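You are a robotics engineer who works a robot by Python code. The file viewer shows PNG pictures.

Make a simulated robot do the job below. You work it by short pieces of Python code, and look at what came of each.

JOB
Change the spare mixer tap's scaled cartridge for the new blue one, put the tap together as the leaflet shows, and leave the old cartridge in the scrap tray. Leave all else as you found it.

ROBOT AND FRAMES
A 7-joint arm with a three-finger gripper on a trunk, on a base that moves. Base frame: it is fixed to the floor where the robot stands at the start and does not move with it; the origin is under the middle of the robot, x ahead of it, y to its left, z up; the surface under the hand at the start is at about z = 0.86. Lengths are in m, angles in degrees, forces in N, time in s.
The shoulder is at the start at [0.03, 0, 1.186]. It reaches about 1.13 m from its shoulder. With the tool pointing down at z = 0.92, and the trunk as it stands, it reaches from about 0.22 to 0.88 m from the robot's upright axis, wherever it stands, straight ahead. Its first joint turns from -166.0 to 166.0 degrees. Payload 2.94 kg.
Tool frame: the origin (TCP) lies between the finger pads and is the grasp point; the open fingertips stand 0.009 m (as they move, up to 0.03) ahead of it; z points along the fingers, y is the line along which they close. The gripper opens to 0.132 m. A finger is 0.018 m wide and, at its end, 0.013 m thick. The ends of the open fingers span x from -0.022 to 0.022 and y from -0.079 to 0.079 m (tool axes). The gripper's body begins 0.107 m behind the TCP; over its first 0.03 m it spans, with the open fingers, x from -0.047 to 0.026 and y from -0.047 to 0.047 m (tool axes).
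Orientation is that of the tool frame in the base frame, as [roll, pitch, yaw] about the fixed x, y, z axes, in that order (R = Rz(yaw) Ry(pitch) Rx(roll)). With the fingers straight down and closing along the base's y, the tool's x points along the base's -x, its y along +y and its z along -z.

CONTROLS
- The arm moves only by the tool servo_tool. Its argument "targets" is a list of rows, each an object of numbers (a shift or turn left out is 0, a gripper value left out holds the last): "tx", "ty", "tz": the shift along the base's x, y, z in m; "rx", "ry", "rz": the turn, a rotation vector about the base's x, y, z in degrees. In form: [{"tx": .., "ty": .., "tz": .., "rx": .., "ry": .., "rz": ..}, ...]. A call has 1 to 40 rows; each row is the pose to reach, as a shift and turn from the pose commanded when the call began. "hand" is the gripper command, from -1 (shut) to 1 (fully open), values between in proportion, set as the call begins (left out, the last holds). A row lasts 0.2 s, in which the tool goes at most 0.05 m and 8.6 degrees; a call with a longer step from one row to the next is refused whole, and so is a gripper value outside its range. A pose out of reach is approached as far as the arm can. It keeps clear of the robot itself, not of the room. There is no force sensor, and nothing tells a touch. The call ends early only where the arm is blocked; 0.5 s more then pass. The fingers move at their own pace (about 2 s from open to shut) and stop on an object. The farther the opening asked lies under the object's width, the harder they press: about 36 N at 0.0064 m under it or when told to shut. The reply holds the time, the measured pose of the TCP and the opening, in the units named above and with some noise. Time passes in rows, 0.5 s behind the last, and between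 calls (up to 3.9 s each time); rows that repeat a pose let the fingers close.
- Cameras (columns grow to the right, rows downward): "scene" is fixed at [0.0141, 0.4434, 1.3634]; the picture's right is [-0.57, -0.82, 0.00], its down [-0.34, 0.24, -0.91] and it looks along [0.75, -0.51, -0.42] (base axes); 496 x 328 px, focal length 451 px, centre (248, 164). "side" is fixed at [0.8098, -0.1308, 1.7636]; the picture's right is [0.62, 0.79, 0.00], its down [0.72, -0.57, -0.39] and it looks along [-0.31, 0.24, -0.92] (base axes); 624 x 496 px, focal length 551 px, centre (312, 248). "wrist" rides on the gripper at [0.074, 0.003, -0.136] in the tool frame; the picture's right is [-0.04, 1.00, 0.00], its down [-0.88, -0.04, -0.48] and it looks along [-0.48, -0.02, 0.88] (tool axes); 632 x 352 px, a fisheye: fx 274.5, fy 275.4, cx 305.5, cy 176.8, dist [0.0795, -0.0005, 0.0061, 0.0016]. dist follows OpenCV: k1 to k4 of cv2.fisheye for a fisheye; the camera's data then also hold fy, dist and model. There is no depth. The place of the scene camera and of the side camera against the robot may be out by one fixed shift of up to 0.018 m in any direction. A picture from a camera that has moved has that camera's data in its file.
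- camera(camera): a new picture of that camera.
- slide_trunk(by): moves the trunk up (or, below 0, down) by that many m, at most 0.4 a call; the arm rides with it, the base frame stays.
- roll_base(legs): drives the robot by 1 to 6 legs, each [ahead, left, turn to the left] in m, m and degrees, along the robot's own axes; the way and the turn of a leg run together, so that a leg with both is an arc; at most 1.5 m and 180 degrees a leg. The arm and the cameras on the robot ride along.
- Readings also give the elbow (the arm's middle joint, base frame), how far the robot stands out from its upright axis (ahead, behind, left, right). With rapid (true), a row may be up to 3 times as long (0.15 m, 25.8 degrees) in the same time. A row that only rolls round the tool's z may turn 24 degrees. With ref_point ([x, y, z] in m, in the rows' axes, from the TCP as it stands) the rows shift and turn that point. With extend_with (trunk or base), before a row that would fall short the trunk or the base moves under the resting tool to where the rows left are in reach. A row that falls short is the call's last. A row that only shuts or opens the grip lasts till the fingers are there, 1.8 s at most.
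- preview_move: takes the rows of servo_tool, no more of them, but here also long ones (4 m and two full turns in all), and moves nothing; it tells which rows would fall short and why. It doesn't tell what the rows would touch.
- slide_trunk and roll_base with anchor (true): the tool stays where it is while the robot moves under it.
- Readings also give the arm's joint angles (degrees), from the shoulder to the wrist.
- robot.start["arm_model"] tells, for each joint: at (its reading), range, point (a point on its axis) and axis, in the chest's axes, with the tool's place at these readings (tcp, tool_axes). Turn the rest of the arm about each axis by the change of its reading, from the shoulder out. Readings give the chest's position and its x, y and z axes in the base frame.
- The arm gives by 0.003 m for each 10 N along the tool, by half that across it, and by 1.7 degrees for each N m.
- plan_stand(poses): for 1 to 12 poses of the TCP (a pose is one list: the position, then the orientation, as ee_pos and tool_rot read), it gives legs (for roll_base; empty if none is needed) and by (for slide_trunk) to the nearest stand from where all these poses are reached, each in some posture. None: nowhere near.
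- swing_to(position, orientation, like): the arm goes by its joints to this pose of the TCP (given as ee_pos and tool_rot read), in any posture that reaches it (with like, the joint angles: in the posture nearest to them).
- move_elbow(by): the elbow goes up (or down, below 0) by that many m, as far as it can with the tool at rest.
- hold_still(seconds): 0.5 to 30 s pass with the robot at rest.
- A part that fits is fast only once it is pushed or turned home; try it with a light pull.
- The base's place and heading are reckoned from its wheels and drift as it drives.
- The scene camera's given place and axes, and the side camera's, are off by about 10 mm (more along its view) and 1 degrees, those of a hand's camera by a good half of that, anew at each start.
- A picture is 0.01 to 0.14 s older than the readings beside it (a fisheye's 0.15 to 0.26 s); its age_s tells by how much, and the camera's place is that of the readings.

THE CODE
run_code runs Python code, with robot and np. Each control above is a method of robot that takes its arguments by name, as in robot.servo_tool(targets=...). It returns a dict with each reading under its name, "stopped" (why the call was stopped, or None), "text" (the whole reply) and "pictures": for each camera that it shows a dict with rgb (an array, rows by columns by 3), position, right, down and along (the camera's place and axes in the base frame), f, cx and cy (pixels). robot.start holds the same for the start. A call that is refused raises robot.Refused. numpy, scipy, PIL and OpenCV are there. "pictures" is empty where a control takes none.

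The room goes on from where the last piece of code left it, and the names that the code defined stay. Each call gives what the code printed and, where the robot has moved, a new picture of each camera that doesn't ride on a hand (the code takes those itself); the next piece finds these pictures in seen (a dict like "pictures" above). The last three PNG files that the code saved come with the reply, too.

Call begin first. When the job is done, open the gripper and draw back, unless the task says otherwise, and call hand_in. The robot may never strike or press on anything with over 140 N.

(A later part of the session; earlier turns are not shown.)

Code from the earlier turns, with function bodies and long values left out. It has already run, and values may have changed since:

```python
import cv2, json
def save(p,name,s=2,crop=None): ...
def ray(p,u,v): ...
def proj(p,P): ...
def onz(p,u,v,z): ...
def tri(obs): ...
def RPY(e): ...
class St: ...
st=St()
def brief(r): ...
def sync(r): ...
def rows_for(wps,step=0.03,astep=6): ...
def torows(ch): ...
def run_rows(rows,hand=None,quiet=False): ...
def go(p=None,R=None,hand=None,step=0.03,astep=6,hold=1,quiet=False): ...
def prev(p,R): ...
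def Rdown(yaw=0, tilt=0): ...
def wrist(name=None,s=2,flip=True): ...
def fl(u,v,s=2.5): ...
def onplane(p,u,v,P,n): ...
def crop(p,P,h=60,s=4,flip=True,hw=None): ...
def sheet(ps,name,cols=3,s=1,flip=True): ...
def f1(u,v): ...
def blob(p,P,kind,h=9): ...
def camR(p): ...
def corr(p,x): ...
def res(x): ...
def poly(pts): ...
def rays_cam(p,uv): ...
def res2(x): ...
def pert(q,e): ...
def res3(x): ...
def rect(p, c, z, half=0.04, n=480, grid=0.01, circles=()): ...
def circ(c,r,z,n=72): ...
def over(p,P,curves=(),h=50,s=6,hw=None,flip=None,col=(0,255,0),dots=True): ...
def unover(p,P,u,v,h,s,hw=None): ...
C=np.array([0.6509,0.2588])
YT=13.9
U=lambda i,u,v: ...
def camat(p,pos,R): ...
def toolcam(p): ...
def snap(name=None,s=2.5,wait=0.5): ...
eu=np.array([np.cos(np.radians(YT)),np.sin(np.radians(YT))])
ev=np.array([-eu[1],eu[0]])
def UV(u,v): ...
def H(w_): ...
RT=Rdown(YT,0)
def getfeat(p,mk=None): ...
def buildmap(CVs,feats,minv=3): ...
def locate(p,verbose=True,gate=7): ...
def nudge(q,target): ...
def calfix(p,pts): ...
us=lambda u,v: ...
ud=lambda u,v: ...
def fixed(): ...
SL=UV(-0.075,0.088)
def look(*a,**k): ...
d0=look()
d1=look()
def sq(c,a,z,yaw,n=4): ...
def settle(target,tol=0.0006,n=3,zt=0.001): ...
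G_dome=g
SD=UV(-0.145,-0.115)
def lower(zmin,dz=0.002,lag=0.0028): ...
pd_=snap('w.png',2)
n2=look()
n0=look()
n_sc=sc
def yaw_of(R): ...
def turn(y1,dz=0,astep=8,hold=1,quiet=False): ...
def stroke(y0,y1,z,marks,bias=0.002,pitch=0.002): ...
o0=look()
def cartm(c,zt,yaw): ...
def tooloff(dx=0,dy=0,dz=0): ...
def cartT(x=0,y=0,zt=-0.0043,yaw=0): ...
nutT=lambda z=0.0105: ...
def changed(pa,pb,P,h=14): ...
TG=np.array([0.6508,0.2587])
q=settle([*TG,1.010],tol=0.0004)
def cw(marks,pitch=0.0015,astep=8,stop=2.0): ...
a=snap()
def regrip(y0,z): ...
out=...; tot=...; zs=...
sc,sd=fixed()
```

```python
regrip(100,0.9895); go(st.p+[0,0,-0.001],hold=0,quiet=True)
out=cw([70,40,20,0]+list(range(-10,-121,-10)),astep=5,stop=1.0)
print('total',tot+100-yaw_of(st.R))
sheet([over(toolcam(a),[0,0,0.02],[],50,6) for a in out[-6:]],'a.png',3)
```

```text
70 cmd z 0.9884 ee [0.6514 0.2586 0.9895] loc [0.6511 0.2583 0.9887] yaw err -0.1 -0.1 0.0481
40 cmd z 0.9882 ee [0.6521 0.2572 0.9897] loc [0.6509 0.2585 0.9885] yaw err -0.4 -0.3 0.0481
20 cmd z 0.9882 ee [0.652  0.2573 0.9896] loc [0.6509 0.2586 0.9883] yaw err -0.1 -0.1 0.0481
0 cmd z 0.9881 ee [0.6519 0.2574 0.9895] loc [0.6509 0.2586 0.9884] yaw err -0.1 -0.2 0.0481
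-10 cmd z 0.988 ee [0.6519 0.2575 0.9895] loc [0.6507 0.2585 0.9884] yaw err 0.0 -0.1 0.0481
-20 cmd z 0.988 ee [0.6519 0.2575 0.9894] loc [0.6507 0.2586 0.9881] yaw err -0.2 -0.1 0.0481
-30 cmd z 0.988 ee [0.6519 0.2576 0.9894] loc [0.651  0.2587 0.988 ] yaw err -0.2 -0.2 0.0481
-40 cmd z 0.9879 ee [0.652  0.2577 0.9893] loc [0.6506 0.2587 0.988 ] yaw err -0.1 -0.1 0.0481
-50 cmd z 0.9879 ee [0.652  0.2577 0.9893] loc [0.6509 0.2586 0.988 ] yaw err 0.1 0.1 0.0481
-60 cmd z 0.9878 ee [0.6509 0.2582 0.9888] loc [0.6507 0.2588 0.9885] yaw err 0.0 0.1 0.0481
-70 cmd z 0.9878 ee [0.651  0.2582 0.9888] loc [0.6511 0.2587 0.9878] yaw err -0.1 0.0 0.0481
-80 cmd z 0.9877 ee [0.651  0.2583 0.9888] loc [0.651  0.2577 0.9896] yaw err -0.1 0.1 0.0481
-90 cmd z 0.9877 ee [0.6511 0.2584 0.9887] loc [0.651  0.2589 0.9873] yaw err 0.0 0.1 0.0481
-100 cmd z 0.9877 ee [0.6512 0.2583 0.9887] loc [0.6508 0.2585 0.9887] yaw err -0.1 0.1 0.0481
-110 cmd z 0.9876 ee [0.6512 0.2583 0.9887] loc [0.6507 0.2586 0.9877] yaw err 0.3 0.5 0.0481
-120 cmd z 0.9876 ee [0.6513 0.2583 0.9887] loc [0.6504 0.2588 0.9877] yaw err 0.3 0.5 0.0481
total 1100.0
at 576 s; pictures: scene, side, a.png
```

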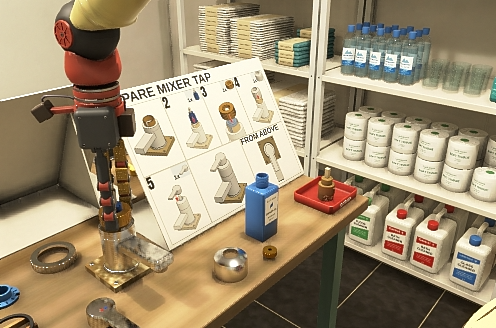

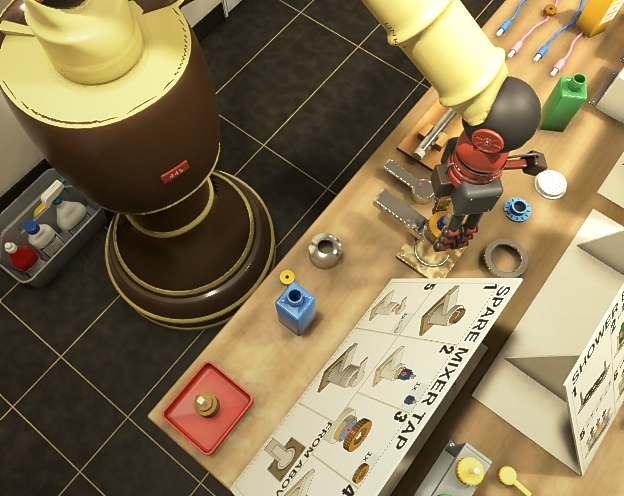

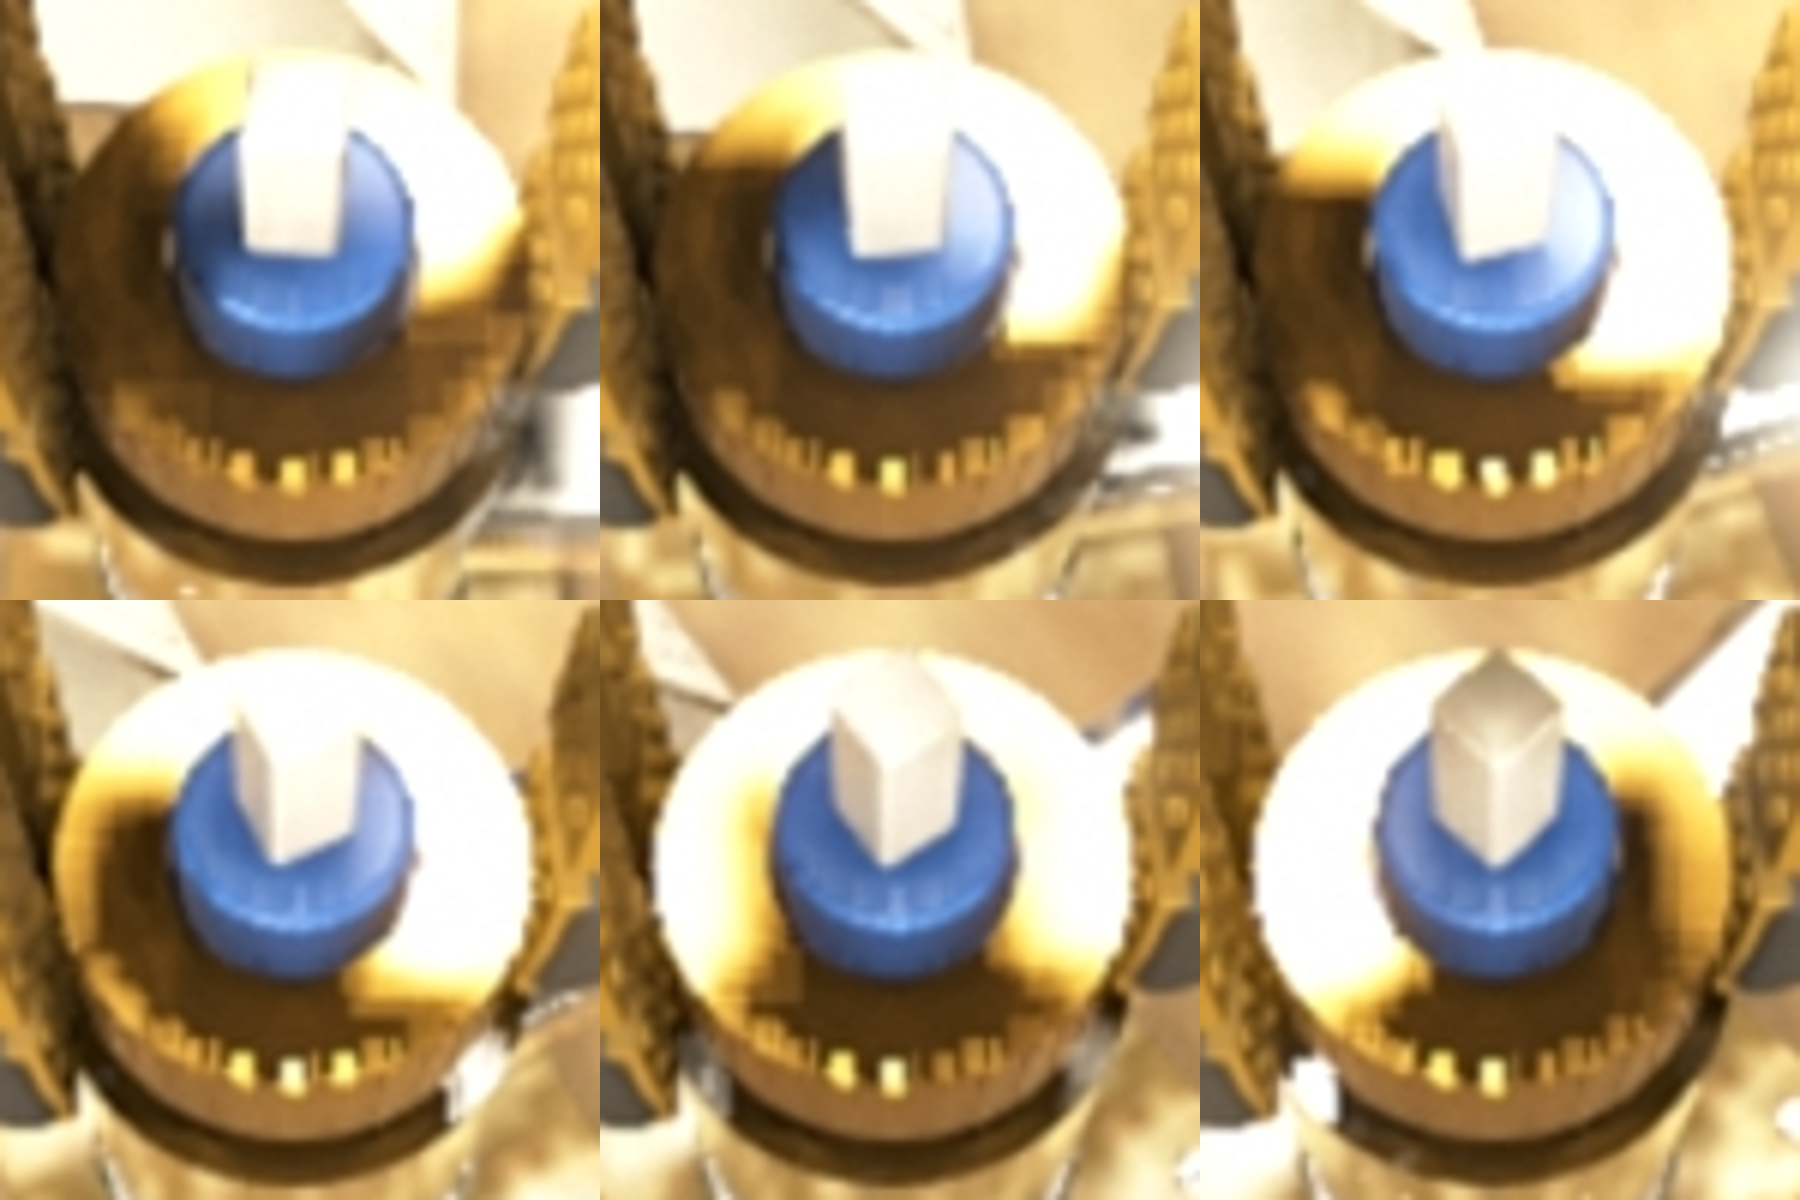

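```python
tot=1100
regrip(40,0.9885)
a=locate(snap(),False); print('start err',yaw_of(RPY(a['rot']))-40,yaw_of(a['tR'])-40)
out=[a]+cw(list(range(35,-6,-5)),astep=2.5,stop=1.3)
print('total',tot+40-yaw_of(st.R))
sheet([over(toolcam(a),[0.015,0,0.02],[],25,6,hw=50) for a in out],'a.png',3)
```

```text
start err 0.09999999999999432 0.04627324631803731
35 cmd z 0.9885 ee [0.6514 0.2574 0.989 ] loc [0.6508 0.2582 0.9874] yaw err 0.3 0.4 0.0485
30 cmd z 0.9885 ee [0.6514 0.2575 0.989 ] loc [0.6508 0.2584 0.9873] yaw err 0.4 0.4 0.0485
25 cmd z 0.9884 ee [0.6514 0.2575 0.989 ] loc [0.6508 0.2583 0.9874] yaw err 0.6 0.5 0.0485
20 cmd z 0.9884 ee [0.6514 0.2576 0.989 ] loc [0.6507 0.2584 0.9874] yaw err 0.5 0.6 0.0485
15 cmd z 0.9884 ee [0.6514 0.2576 0.989 ] loc [0.6508 0.2585 0.9873] yaw err 0.5 0.6 0.0485
10 cmd z 0.9884 ee [0.6514 0.2577 0.989 ] loc [0.6507 0.2585 0.9874] yaw err 0.6 0.7 0.0481
5 cmd z 0.9884 ee [0.6514 0.2577 0.9889] loc [0.6508 0.2585 0.9874] yaw err 0.5 0.6 0.0485
0 cmd z 0.9883 ee [0.6514 0.2578 0.9889] loc [0.6508 0.2585 0.9874] yaw err 0.6 0.7 0.0484
-5 cmd z 0.9883 ee [0.6513 0.2578 0.9889] loc [0.6509 0.2582 0.9875] yaw err 0.8 0.8 0.0484
total 1145.0
at 597 s; pictures: scene, side, a.png
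```

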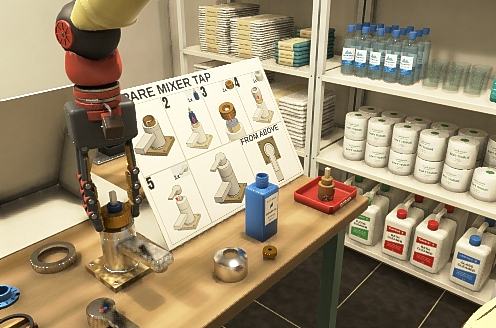

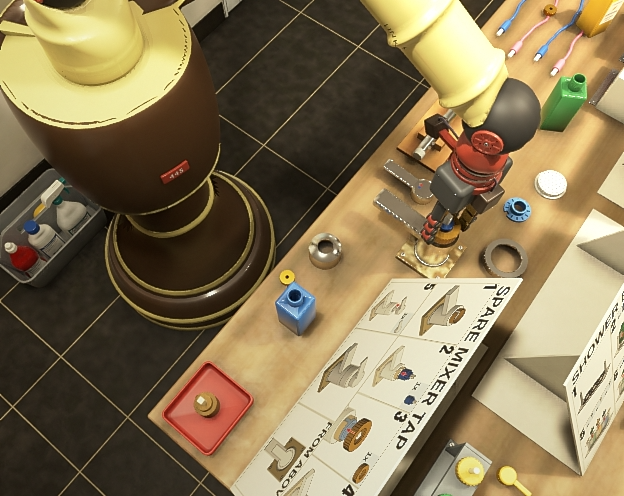

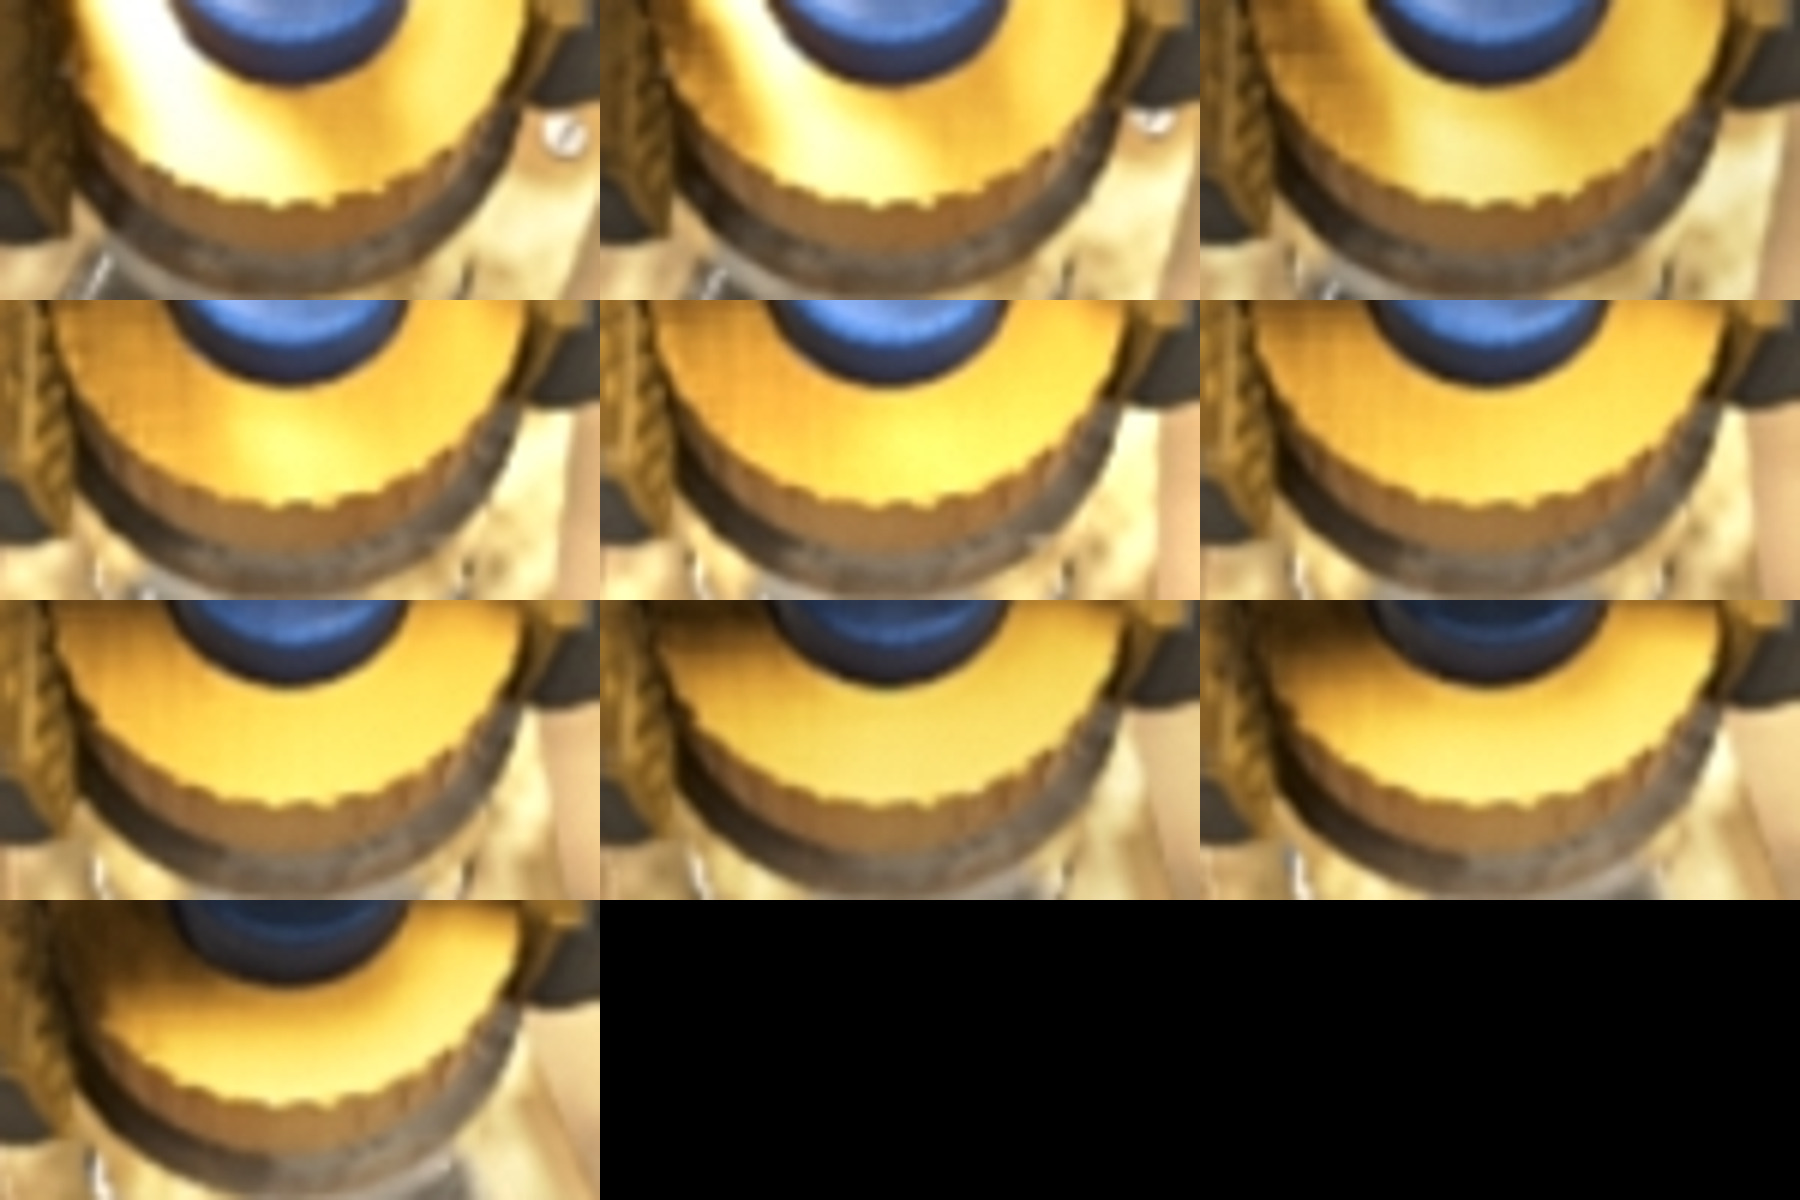

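```python
turn(-4.3,astep=2,quiet=True)
go(hand=H(0.070),hold=4)
go([*C,1.05],step=0.008,hold=0); turn(YT,hold=2)
m0=look(); sc,sd=fixed()
go([*UV(-0.05,0),1.04],Rdown(YT,25),astep=8,hold=2); m2=look()
cur=[sq(C,0.0045,1.0095,YT),circ(C,0.012,0.9875,24),circ(C,0.0245,0.978,36),circ(C,0.0245,0.958,36)]
sheet([over(a,[*C,0.98],cur,45,7) for a in (m0,m2,sc,n0,n2,n_sc)],'a.png',3)
```

```text
t=598.9 pos=[0.6501 0.2575 0.9891] rot=[179.9, -0.2, 175.6] w=0.0704 stop=None q=[-22.5, 28.3, 26.3, 73.1, 0.2, 52.0, 26.7] err mm [-0.8 -1.   0.8] deg [ 0.1  0.2 -0.1]
t=600.9 pos=[0.652  0.2571 1.0502] rot=[179.9, -0.2, 175.6] w=0.0704 stop=None q=[-22.4, 25.6, 23.7, 72.6, 0.2, 57.9, 26.7] err mm [ 1.1 -1.7  0.2] deg [ 0.1  0.2 -0.1]
t=602.2 pos=[0.6504 0.2585 1.0506] rot=[179.8, -0.1, -166.0] w=0.0704 stop=None q=[-22.4, 25.6, 23.7, 72.6, 0.3, 57.9, 8.2] err mm [-0.5 -0.3  0.6] deg [0.2 0.1 0.1]
loc n 205 inl 182 tcp [0.6516 0.2597 1.05  ] d mm [ 0.7  0.9 -0. ] deg [0.14 0.29 0.07] | ee-cmd [-0.5 -0.3  0.5]
t=604.4 pos=[0.6028 0.2452 1.0425] rot=[179.9, 25.1, -166.3] w=0.0704 stop=None q=[-25.1, 3.2, 37.1, 95.7, -13.8, 19.6, 23.4] err mm [ 0.4 -1.6  2.5] deg [ 0.1 -0.1 -0.2]
loc n 159 inl 134 tcp [0.6033 0.2472 1.0415] d mm [1.  0.4 1.5] deg [ 0.07  0.15 -0.14] | ee-cmd [ 0.8 -1.4  2.2]
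at 605 s; pictures: scene, side, a.png
```

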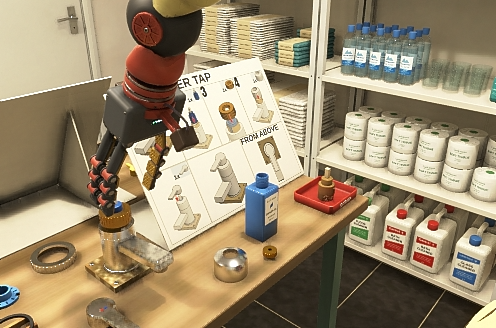

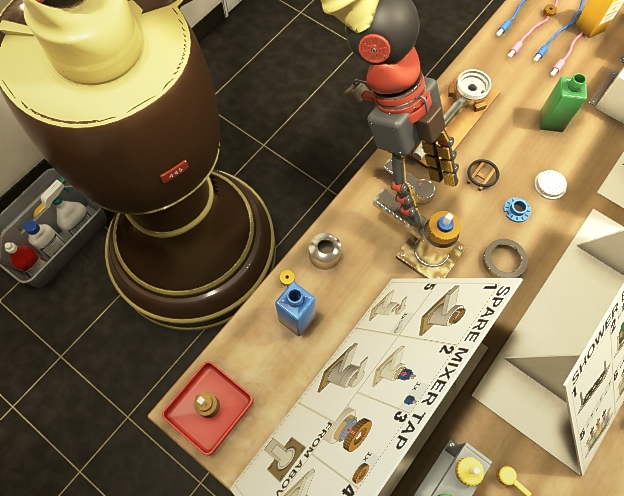

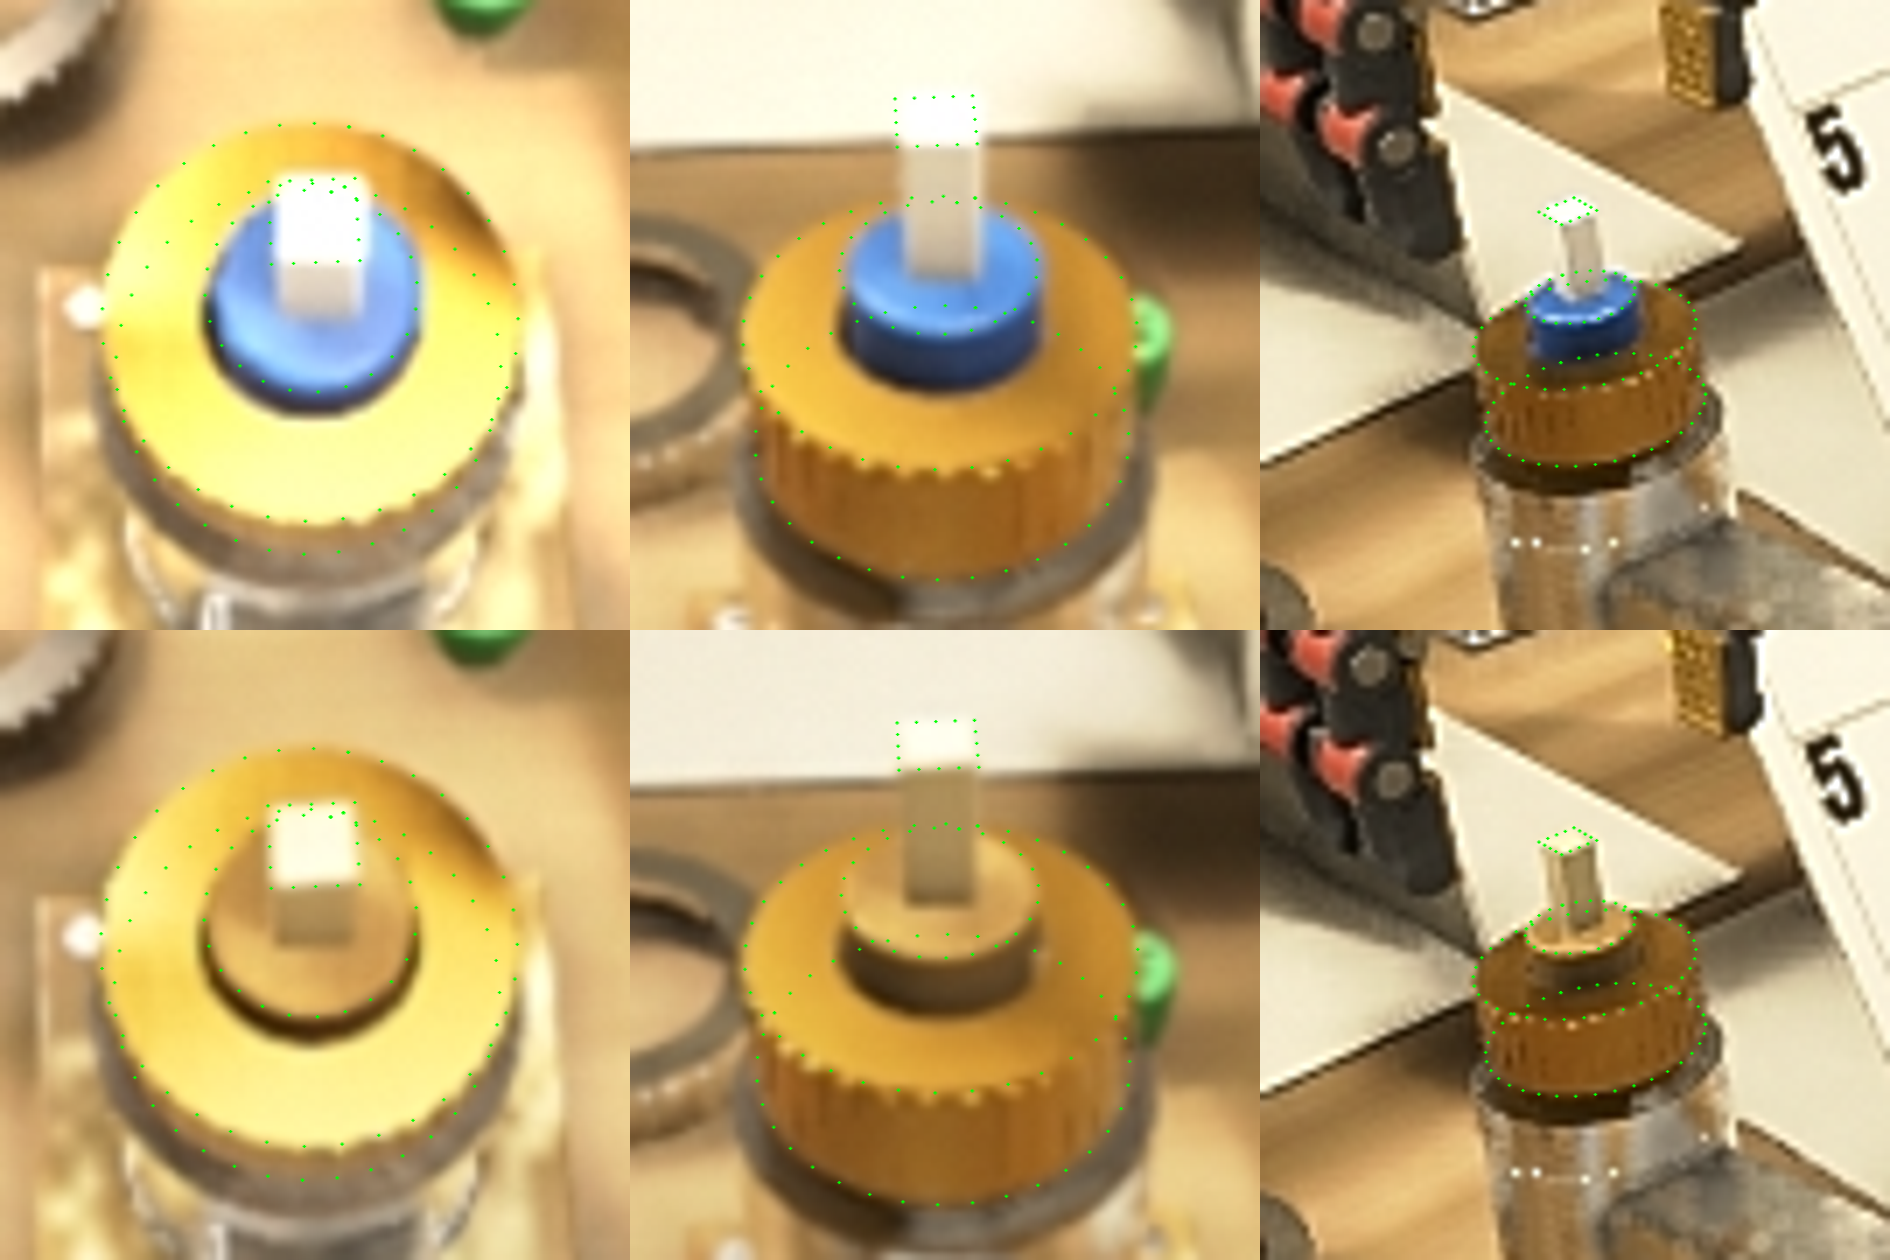

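```python
go([*UV(-0.06,0),1.07],hold=0,quiet=True)
go([*SD,1.07],RT,astep=8,hand=H(0.076))
go([*SD,0.945],step=0.02,hold=3)
e0=snap('w.png',2)
domeT=lambda z: [circ([0,0],0.0135,z,24),circ([0,0],0.028,z+0.006,36),circ([0,0],0.028,z+0.039,36)]
sheet([over(toolcam(e0),[0,0,0.06],domeT(0.045),50,6),over(toolcam(pd_),[0,0,0.01],domeT(-0.001),50,6)],'a.png',2)
```

```text
t=607.3 pos=[0.5371 0.1123 1.0728] rot=[179.8, 0.5, -165.9] w=0.0762 stop=None q=[-12.3, 3.2, 29.7, 97.1, 0.3, 49.3, -2.0] err mm [-0.7 -0.   2.8] deg [ 0.3 -0.4  0.2]
t=609.4 pos=[0.5364 0.1098 0.9451] rot=[180.0, 0.2, -165.9] w=0.0762 stop=None q=[-12.1, 11.3, 36.6, 96.5, 0.2, 35.3, -2.1] err mm [-1.4 -2.5  0.1] deg [ 0.  -0.2  0.2]
at 610 s; pictures: scene, side, w.png, a.png
```

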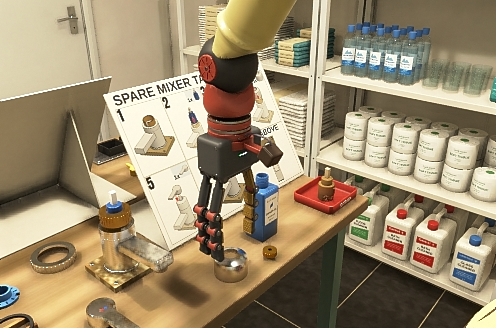

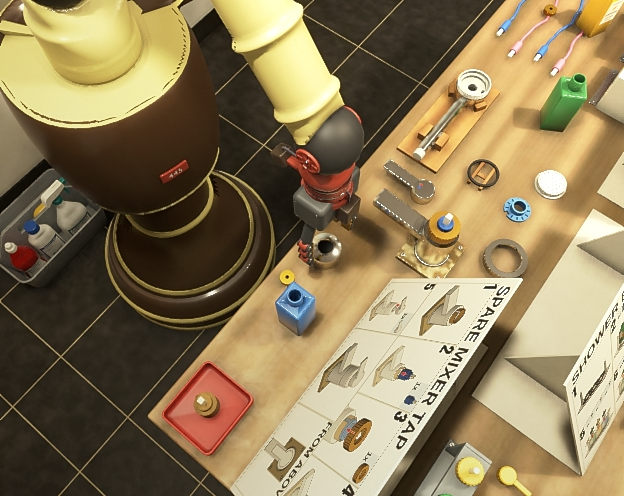

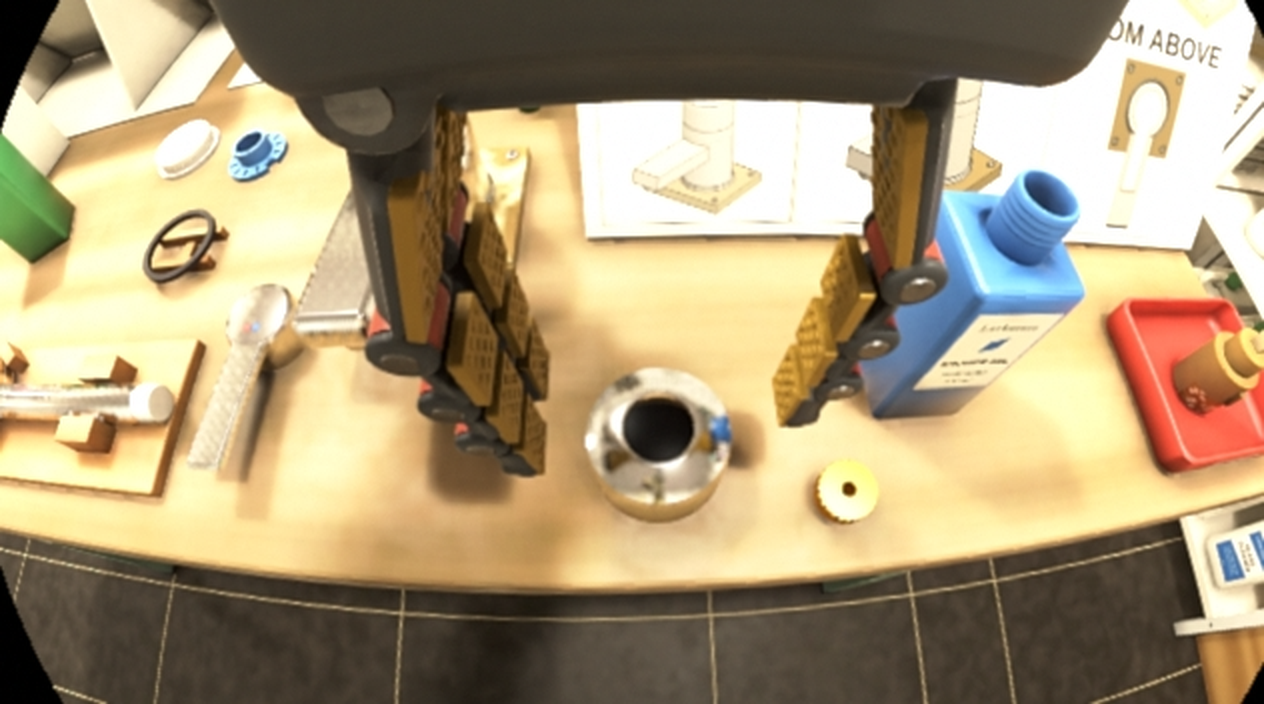

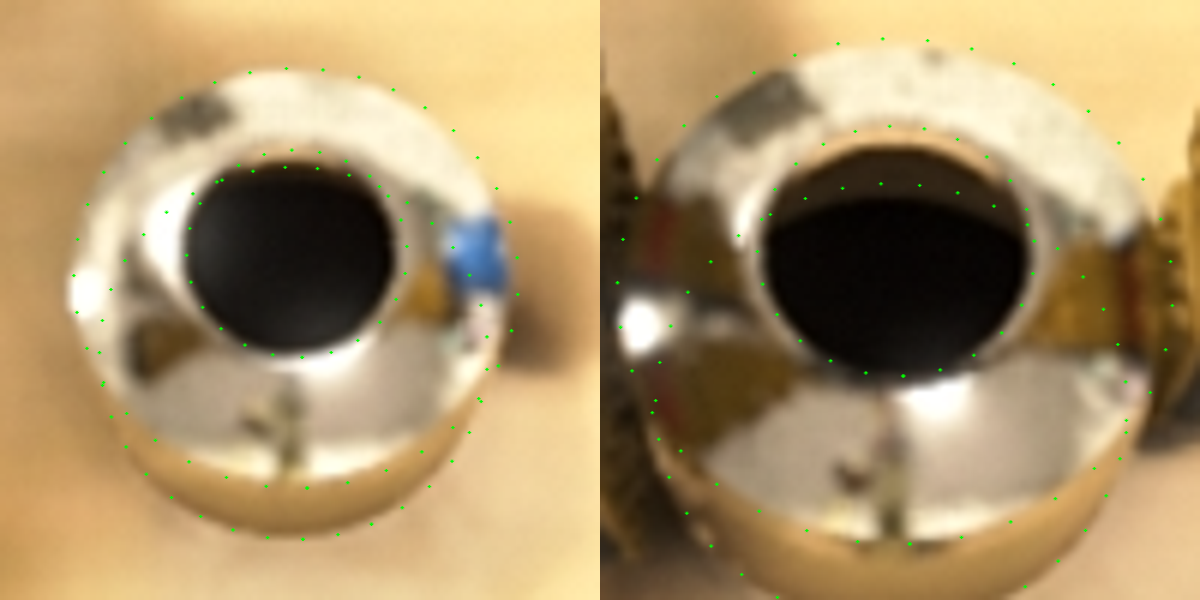

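```python
e1=snap(); cc=changed(toolcam(e0),toolcam(e1),np.array([0,0,0.06]),35); print(cc); assert cc>0.95
go(st.p+tooloff(0,0.0007),hold=0,quiet=True)
r=go([*st.p[:2],0.899],step=0.005,hold=2); assert r['ee_pos'][2]<0.903
e2=snap()
go(hand=H(0.046),hold=6)
e3=snap(); print(e3['w'])
go([*st.p[:2],0.93],step=0.008,hold=0); go([*st.p[:2],1.075],step=0.02,hold=0)
go([*C,1.075],hold=2)
q=settle([*C,1.075]); sc,sd=fixed()
sheet([over(toolcam(x),[0,0,0.01],domeT(-0.001),55,5) for x in (e2,q,G_dome)]+[over(sc,[*C,1.01],[circ(C,0.028,1.075-0.038,24)],55,5)],'a.png',2)
```

```text
0.998562294957412
t=613.2 pos=[0.5378 0.1108 0.8988] rot=[180.0, 0.1, -165.9] w=0.0762 stop=None q=[-12.2, 15.4, 38.8, 94.8, 0.2, 30.7, -2.0] err mm [ 0.2 -2.2 -0.2] deg [ 0.  -0.1  0.2]
t=616.1 pos=[0.5374 0.1106 0.9001] rot=[180.0, 0.1, -165.9] w=0.0562 stop=None q=[-12.2, 15.3, 38.8, 94.8, 0.1, 30.8, -1.9] err mm [-0.2 -2.4  1.1] deg [ 0.  -0.1  0.2]
0.0562
t=617.9 pos=[0.5375 0.1113 0.931 ] rot=[180.0, 0.1, -165.9] w=0.0562 stop=None q=[-12.3, 12.7, 37.2, 95.7, 0.1, 34.0, -1.8] err mm [-0.1 -1.7  1. ] deg [ 0.  -0.1  0.2]
t=619.9 pos=[0.5376 0.1114 1.0757] rot=[179.9, 0.0, -166.0] w=0.0562 stop=None q=[-12.3, 3.3, 29.4, 96.8, 0.1, 50.1, -1.8] err mm [-0.  -1.6  0.7] deg [0.1 0.  0.1]
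t=622.1 pos=[0.6487 0.256  1.0761] rot=[179.9, 0.1, -166.0] w=0.0562 stop=None q=[-22.4, 24.3, 22.3, 73.1, 0.0, 60.0, 8.3] err mm [-2.2 -2.8  1.1] deg [ 0.1 -0.1  0.1]
loc n 262 inl 235 tcp [0.6496 0.2577 1.076 ] d mm [-1.3 -1.1  1. ] deg [-0.03  0.01  0.14] | ee-cmd [-2.3 -2.8  1.1]
loc n 244 inl 210 tcp [0.6514 0.2596 1.0748] d mm [-0.8 -0.2  0.8] deg [-0.03  0.01  0.14] | ee-cmd [-0.6 -1.6  2.4]
loc n 256 inl 229 tcp [0.6503 0.2589 1.0749] d mm [-1.4 -0.1  0.7] deg [-0.04  0.04  0.13] | ee-cmd [-1.  -2.2  1.1]
at 625 s; pictures: scene, side, a.png
```

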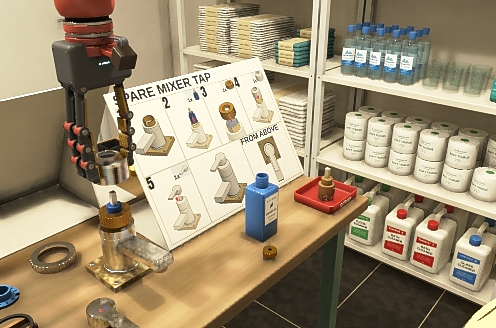

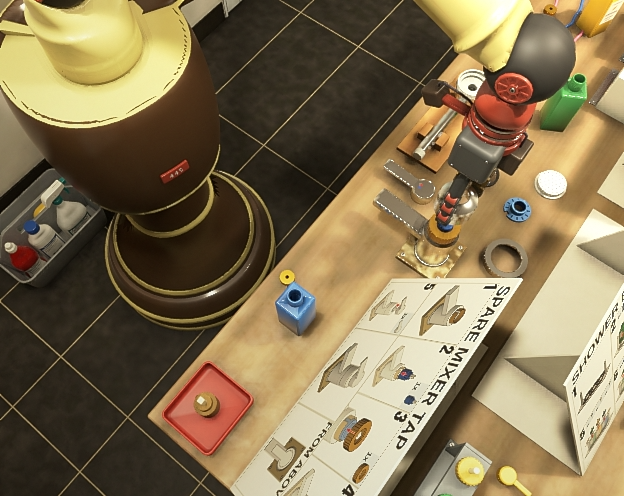

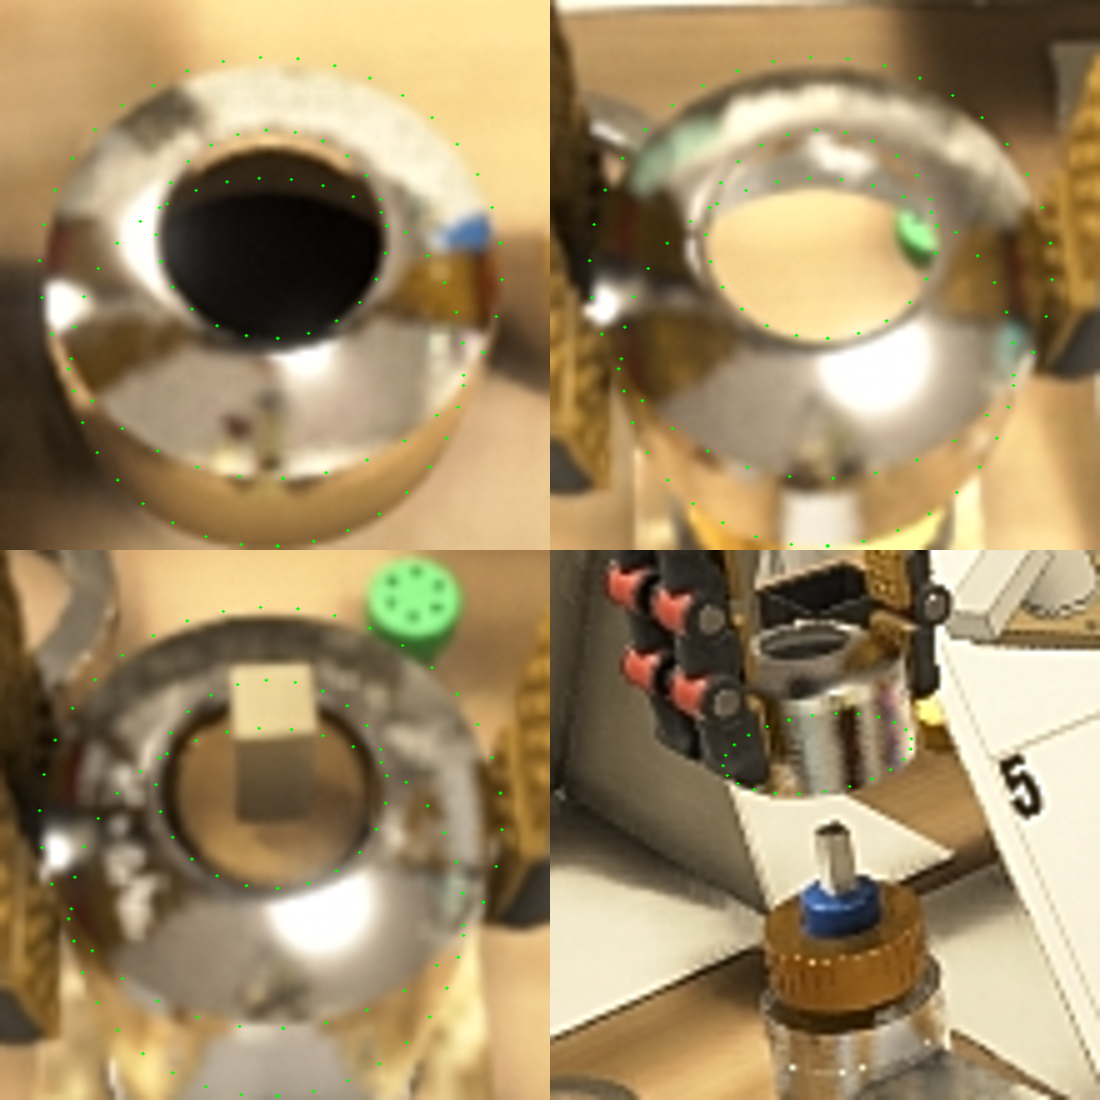

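```python
TG=np.array([0.6508,0.2586])
go([*st.p[:2],1.023],step=0.006,hold=2)
q=settle([*TG,1.021],tol=0.0004)
out=[q]
for i in range(10):
    go([*st.p[:2],st.p[2]-0.004],step=0.002,hold=1,quiet=True); a=look(); out.append(a)
    if a['tp'][2]-st.p[2]>0.003: print('resists'); break
sc,sd=fixed()
sheet([over(toolcam(a),[0,0,0.01],[],55,5) for a in out[-4:]+[G_dome]]+[over(sc,[*C,0.98],[],55,5)],'a.png',3)
```

```text
t=627.4 pos=[0.6506 0.2565 1.0234] rot=[179.9, 0.1, -166.0] w=0.0562 stop=None q=[-22.4, 26.7, 24.5, 73.4, 0.0, 54.9, 8.3] err mm [-1.1 -2.5  0.4] deg [ 0.1 -0.1  0.1]
loc n 207 inl 174 tcp [0.6513 0.2584 1.0229] d mm [-0.5 -0.6 -0.1] deg [-0.03  0.04  0.14] | ee-cmd [-0.9 -2.4  0.4]
loc n 184 inl 158 tcp [0.6504 0.2585 1.0209] d mm [-0.8 -0.8 -0.2] deg [-0.06  0.05  0.13] | ee-cmd [-1.4 -1.7  0.4]
loc n 198 inl 167 tcp [0.6514 0.259  1.017 ] d mm [ 0.1 -0.2 -0.1] deg [-0.02 -0.04  0.15] | ee-cmd [ 1.5 -1.8  0.2]
loc n 174 inl 144 tcp [0.6506 0.2592 1.0137] d mm [-0.7 -0.1  0.6] deg [-0.01 -0.02  0.15] | ee-cmd [-1.3 -1.4  0.9]
loc n 174 inl 147 tcp [0.6505 0.2587 1.0103] d mm [-0.8 -0.6  1.1] deg [-0.03 -0.06  0.12] | ee-cmd [ 0.3 -1.9  2. ]
loc n 182 inl 148 tcp [0.6516 0.2591 1.0059] d mm [ 0.4 -0.2  0.8] deg [-0.04 -0.03  0.13] | ee-cmd [-0.2 -1.6  1.6]
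loc n 179 inl 146 tcp [0.6514 0.2593 1.0013] d mm [0.1 0.  0.2] deg [-0.04 -0.06  0.15] | ee-cmd [ 0.3 -1.3  0.5]
loc n 168 inl 130 tcp [0.6512 0.2598 0.9979] d mm [-0.1  0.5  0.8] deg [-0.13  0.01  0.13] | ee-cmd [-0.9 -0.6  2.1]
loc n 161 inl 125 tcp [0.6507 0.2597 0.9939] d mm [-0.6  0.5  0.8] deg [-0.03 -0.09  0.17] | ee-cmd [-0.4 -1.1  1.6]
loc n 154 inl 125 tcp [0.6509 0.2587 0.9909] d mm [-0.4 -0.6  1.8] deg [-0.1  -0.06  0.16] | ee-cmd [-0.5 -2.   2. ]
loc n 139 inl 116 tcp [0.6509 0.2587 0.9909] d mm [-0.4 -0.6  5.8] deg [-0.1  -0.05  0.17] | ee-cmd [-0.5 -2.   6. ]
resists
at 640 s; pictures: scene, side, a.png
```

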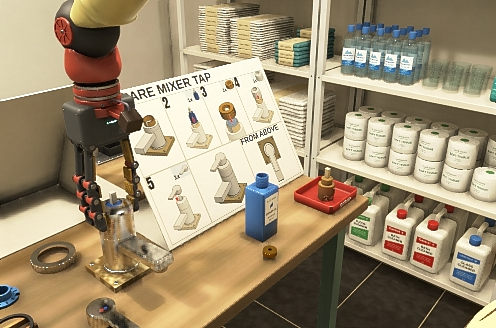

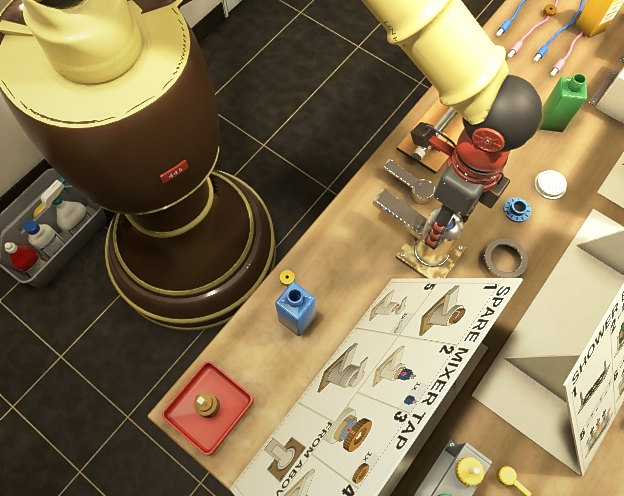

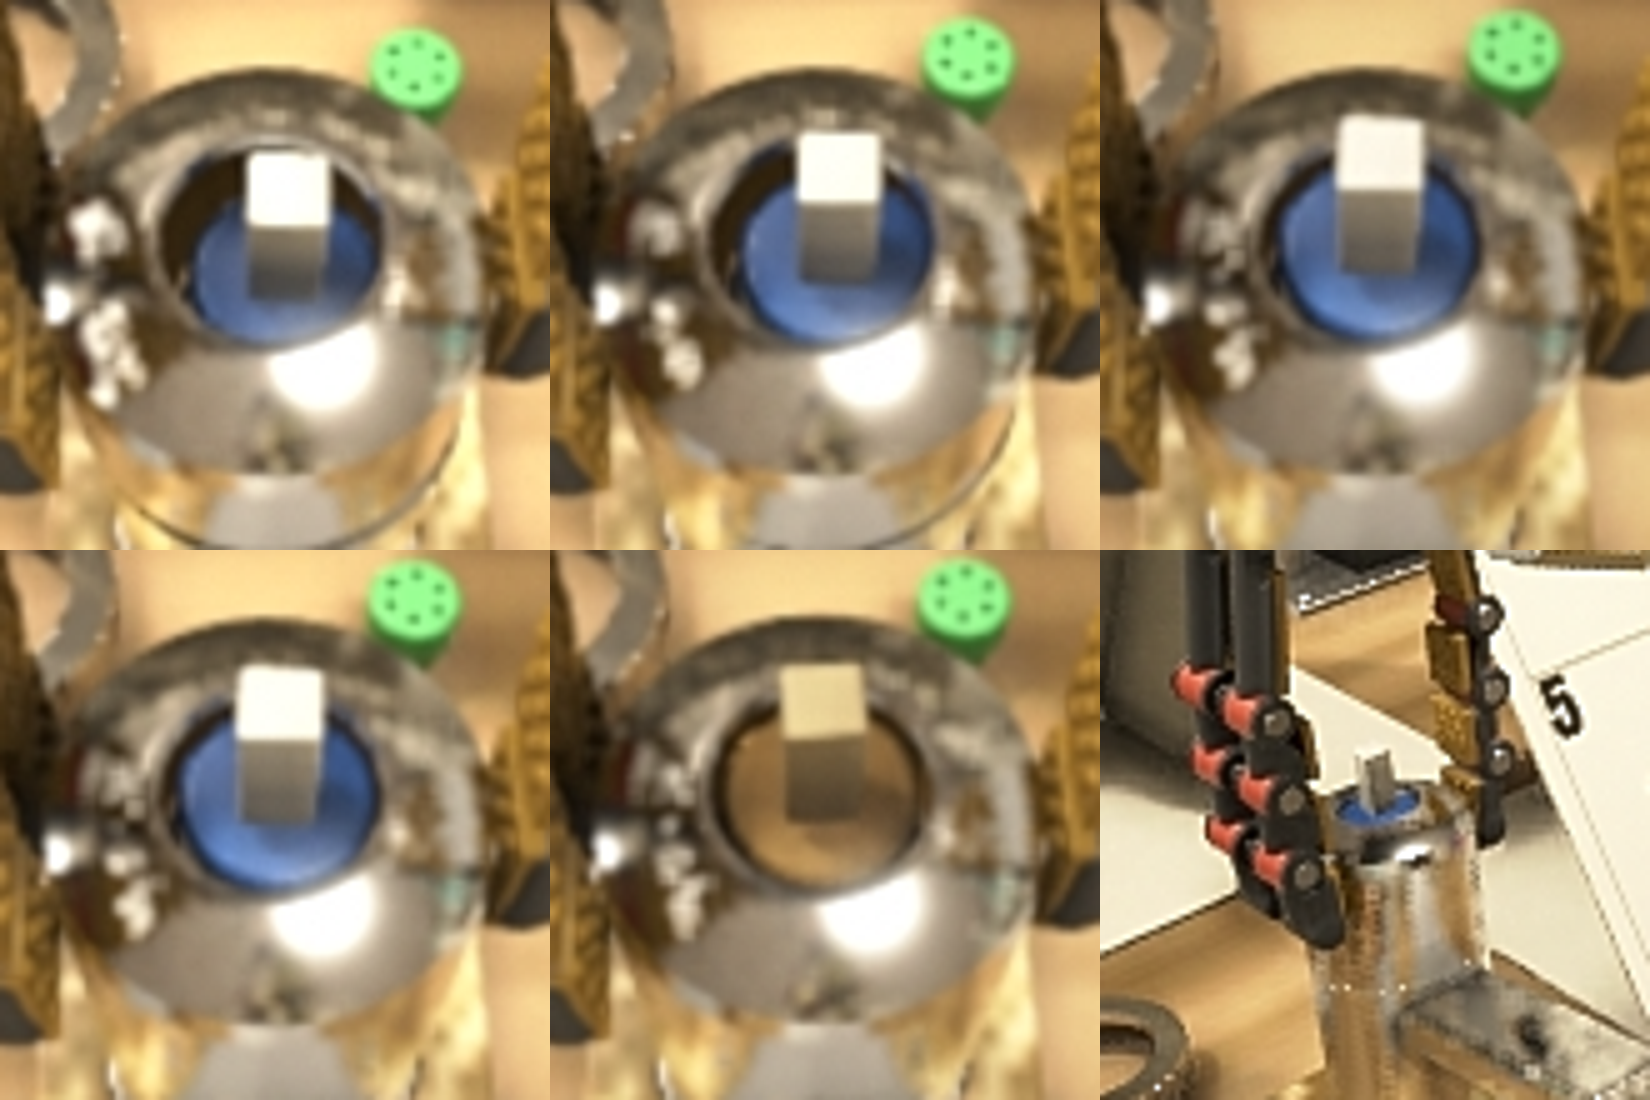

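```python
go([*st.p[:2],0.990],hold=1,quiet=True)
go(hand=H(0.076),hold=4)
go([*C,1.05],step=0.008,hold=2); s0=look()
go([*UV(0.03,0),1.06],hold=2); s1=look()
go([*C,1.06],Rdown(YT+60,0),astep=8,hold=2); s2_=look()
def rectuv(p,c,z,half=0.012,n=480,sqs=()):
    t=np.linspace(half,-half,n); A,B=np.meshgrid(t,t,indexing='ij')
    XY=c+A[...,None]*eu+B[...,None]*ev
    uv=proj(p,np.dstack([XY,np.full_like(A,z)])).astype(np.float32); im=cv2.remap(p['rgb'],uv[...,0],uv[...,1],cv2.INTER_CUBIC)
    k=(n-1)/(2*half)
    for a in sqs: cv2.rectangle(im,(int((half-a)*k),)*2,(int((half+a)*k),)*2,(0,200,0),1)
    return im
sheet([rectuv(a,C,1.0095,sqs=[0.0045]) for a in (s0,s1,s2_,d0,d1,o0)],'a.png',3)
go([*SL,1.07],RT,astep=8,hand=H(0.060))
go([*SL,0.95],step=0.02,hold=3)
l0=snap('w.png',2)
```

```text
t=642.2 pos=[0.6519 0.2574 0.9915] rot=[-180.0, 0.0, -166.0] w=0.076 stop=None q=[-22.5, 28.5, 25.7, 73.3, -0.1, 52.1, 8.5] err mm [ 0.6 -1.8  1.5] deg [-0.  -0.   0.1]
t=644.3 pos=[0.6509 0.2572 1.0511] rot=[-180.0, 0.0, -165.9] w=0.076 stop=None q=[-22.4, 25.5, 23.3, 73.2, -0.1, 57.7, 8.4] err mm [ 0.  -1.6  1.1] deg [-0.  -0.   0.2]
loc n 211 inl 187 tcp [0.6506 0.2583 1.0508] d mm [-0.3 -0.5  0.8] deg [-0.15  0.1   0.13] | ee-cmd [ 0.  -1.5  1.1]
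t=645.9 pos=[0.6779 0.2631 1.0622] rot=[-180.0, 0.0, -166.0] w=0.0763 stop=None q=[-22.1, 29.5, 20.9, 67.9, -0.1, 61.3, 8.0] err mm [-2.1 -2.9  2.2] deg [-0.  -0.   0.1]
loc n 226 inl 195 tcp [0.6792 0.2648 1.0607] d mm [-0.8 -1.2  0.7] deg [-0.14  0.12  0.14] | ee-cmd [-0.9 -2.6  2.4]
t=648.4 pos=[0.6494 0.2567 1.0586] rot=[179.8, -0.1, -106.1] w=0.076 stop=None q=[-22.4, 25.1, 23.0, 73.0, 0.1, 58.6, -51.5] err mm [-1.5 -2.1 -1.4] deg [-0.   0.2 -0. ]
loc n 116 inl 90 tcp [0.6502 0.2583 1.0592] d mm [-0.7 -0.5 -0.8] deg [-0.07  0.05 -0.1 ] | ee-cmd [-1.3 -2.1 -1.2]
t=651.3 pos=[0.5555 0.3231 1.0707] rot=[180.0, 0.2, -166.0] w=0.06 stop=None q=[-31.6, 16.5, 25.8, 82.0, 0.0, 55.4, 17.6] err mm [-1.5 -3.1  0.7] deg [ 0.  -0.2  0.1]
t=653.2 pos=[0.5553 0.325  0.9515] rot=[180.0, 0.2, -166.0] w=0.06 stop=None q=[-31.7, 23.2, 31.1, 81.8, 0.0, 43.6, 17.7] err mm [-1.7 -1.2  1.5] deg [ 0.  -0.2  0.1]
at 654 s; pictures: scene, side, a.png, w.png
```

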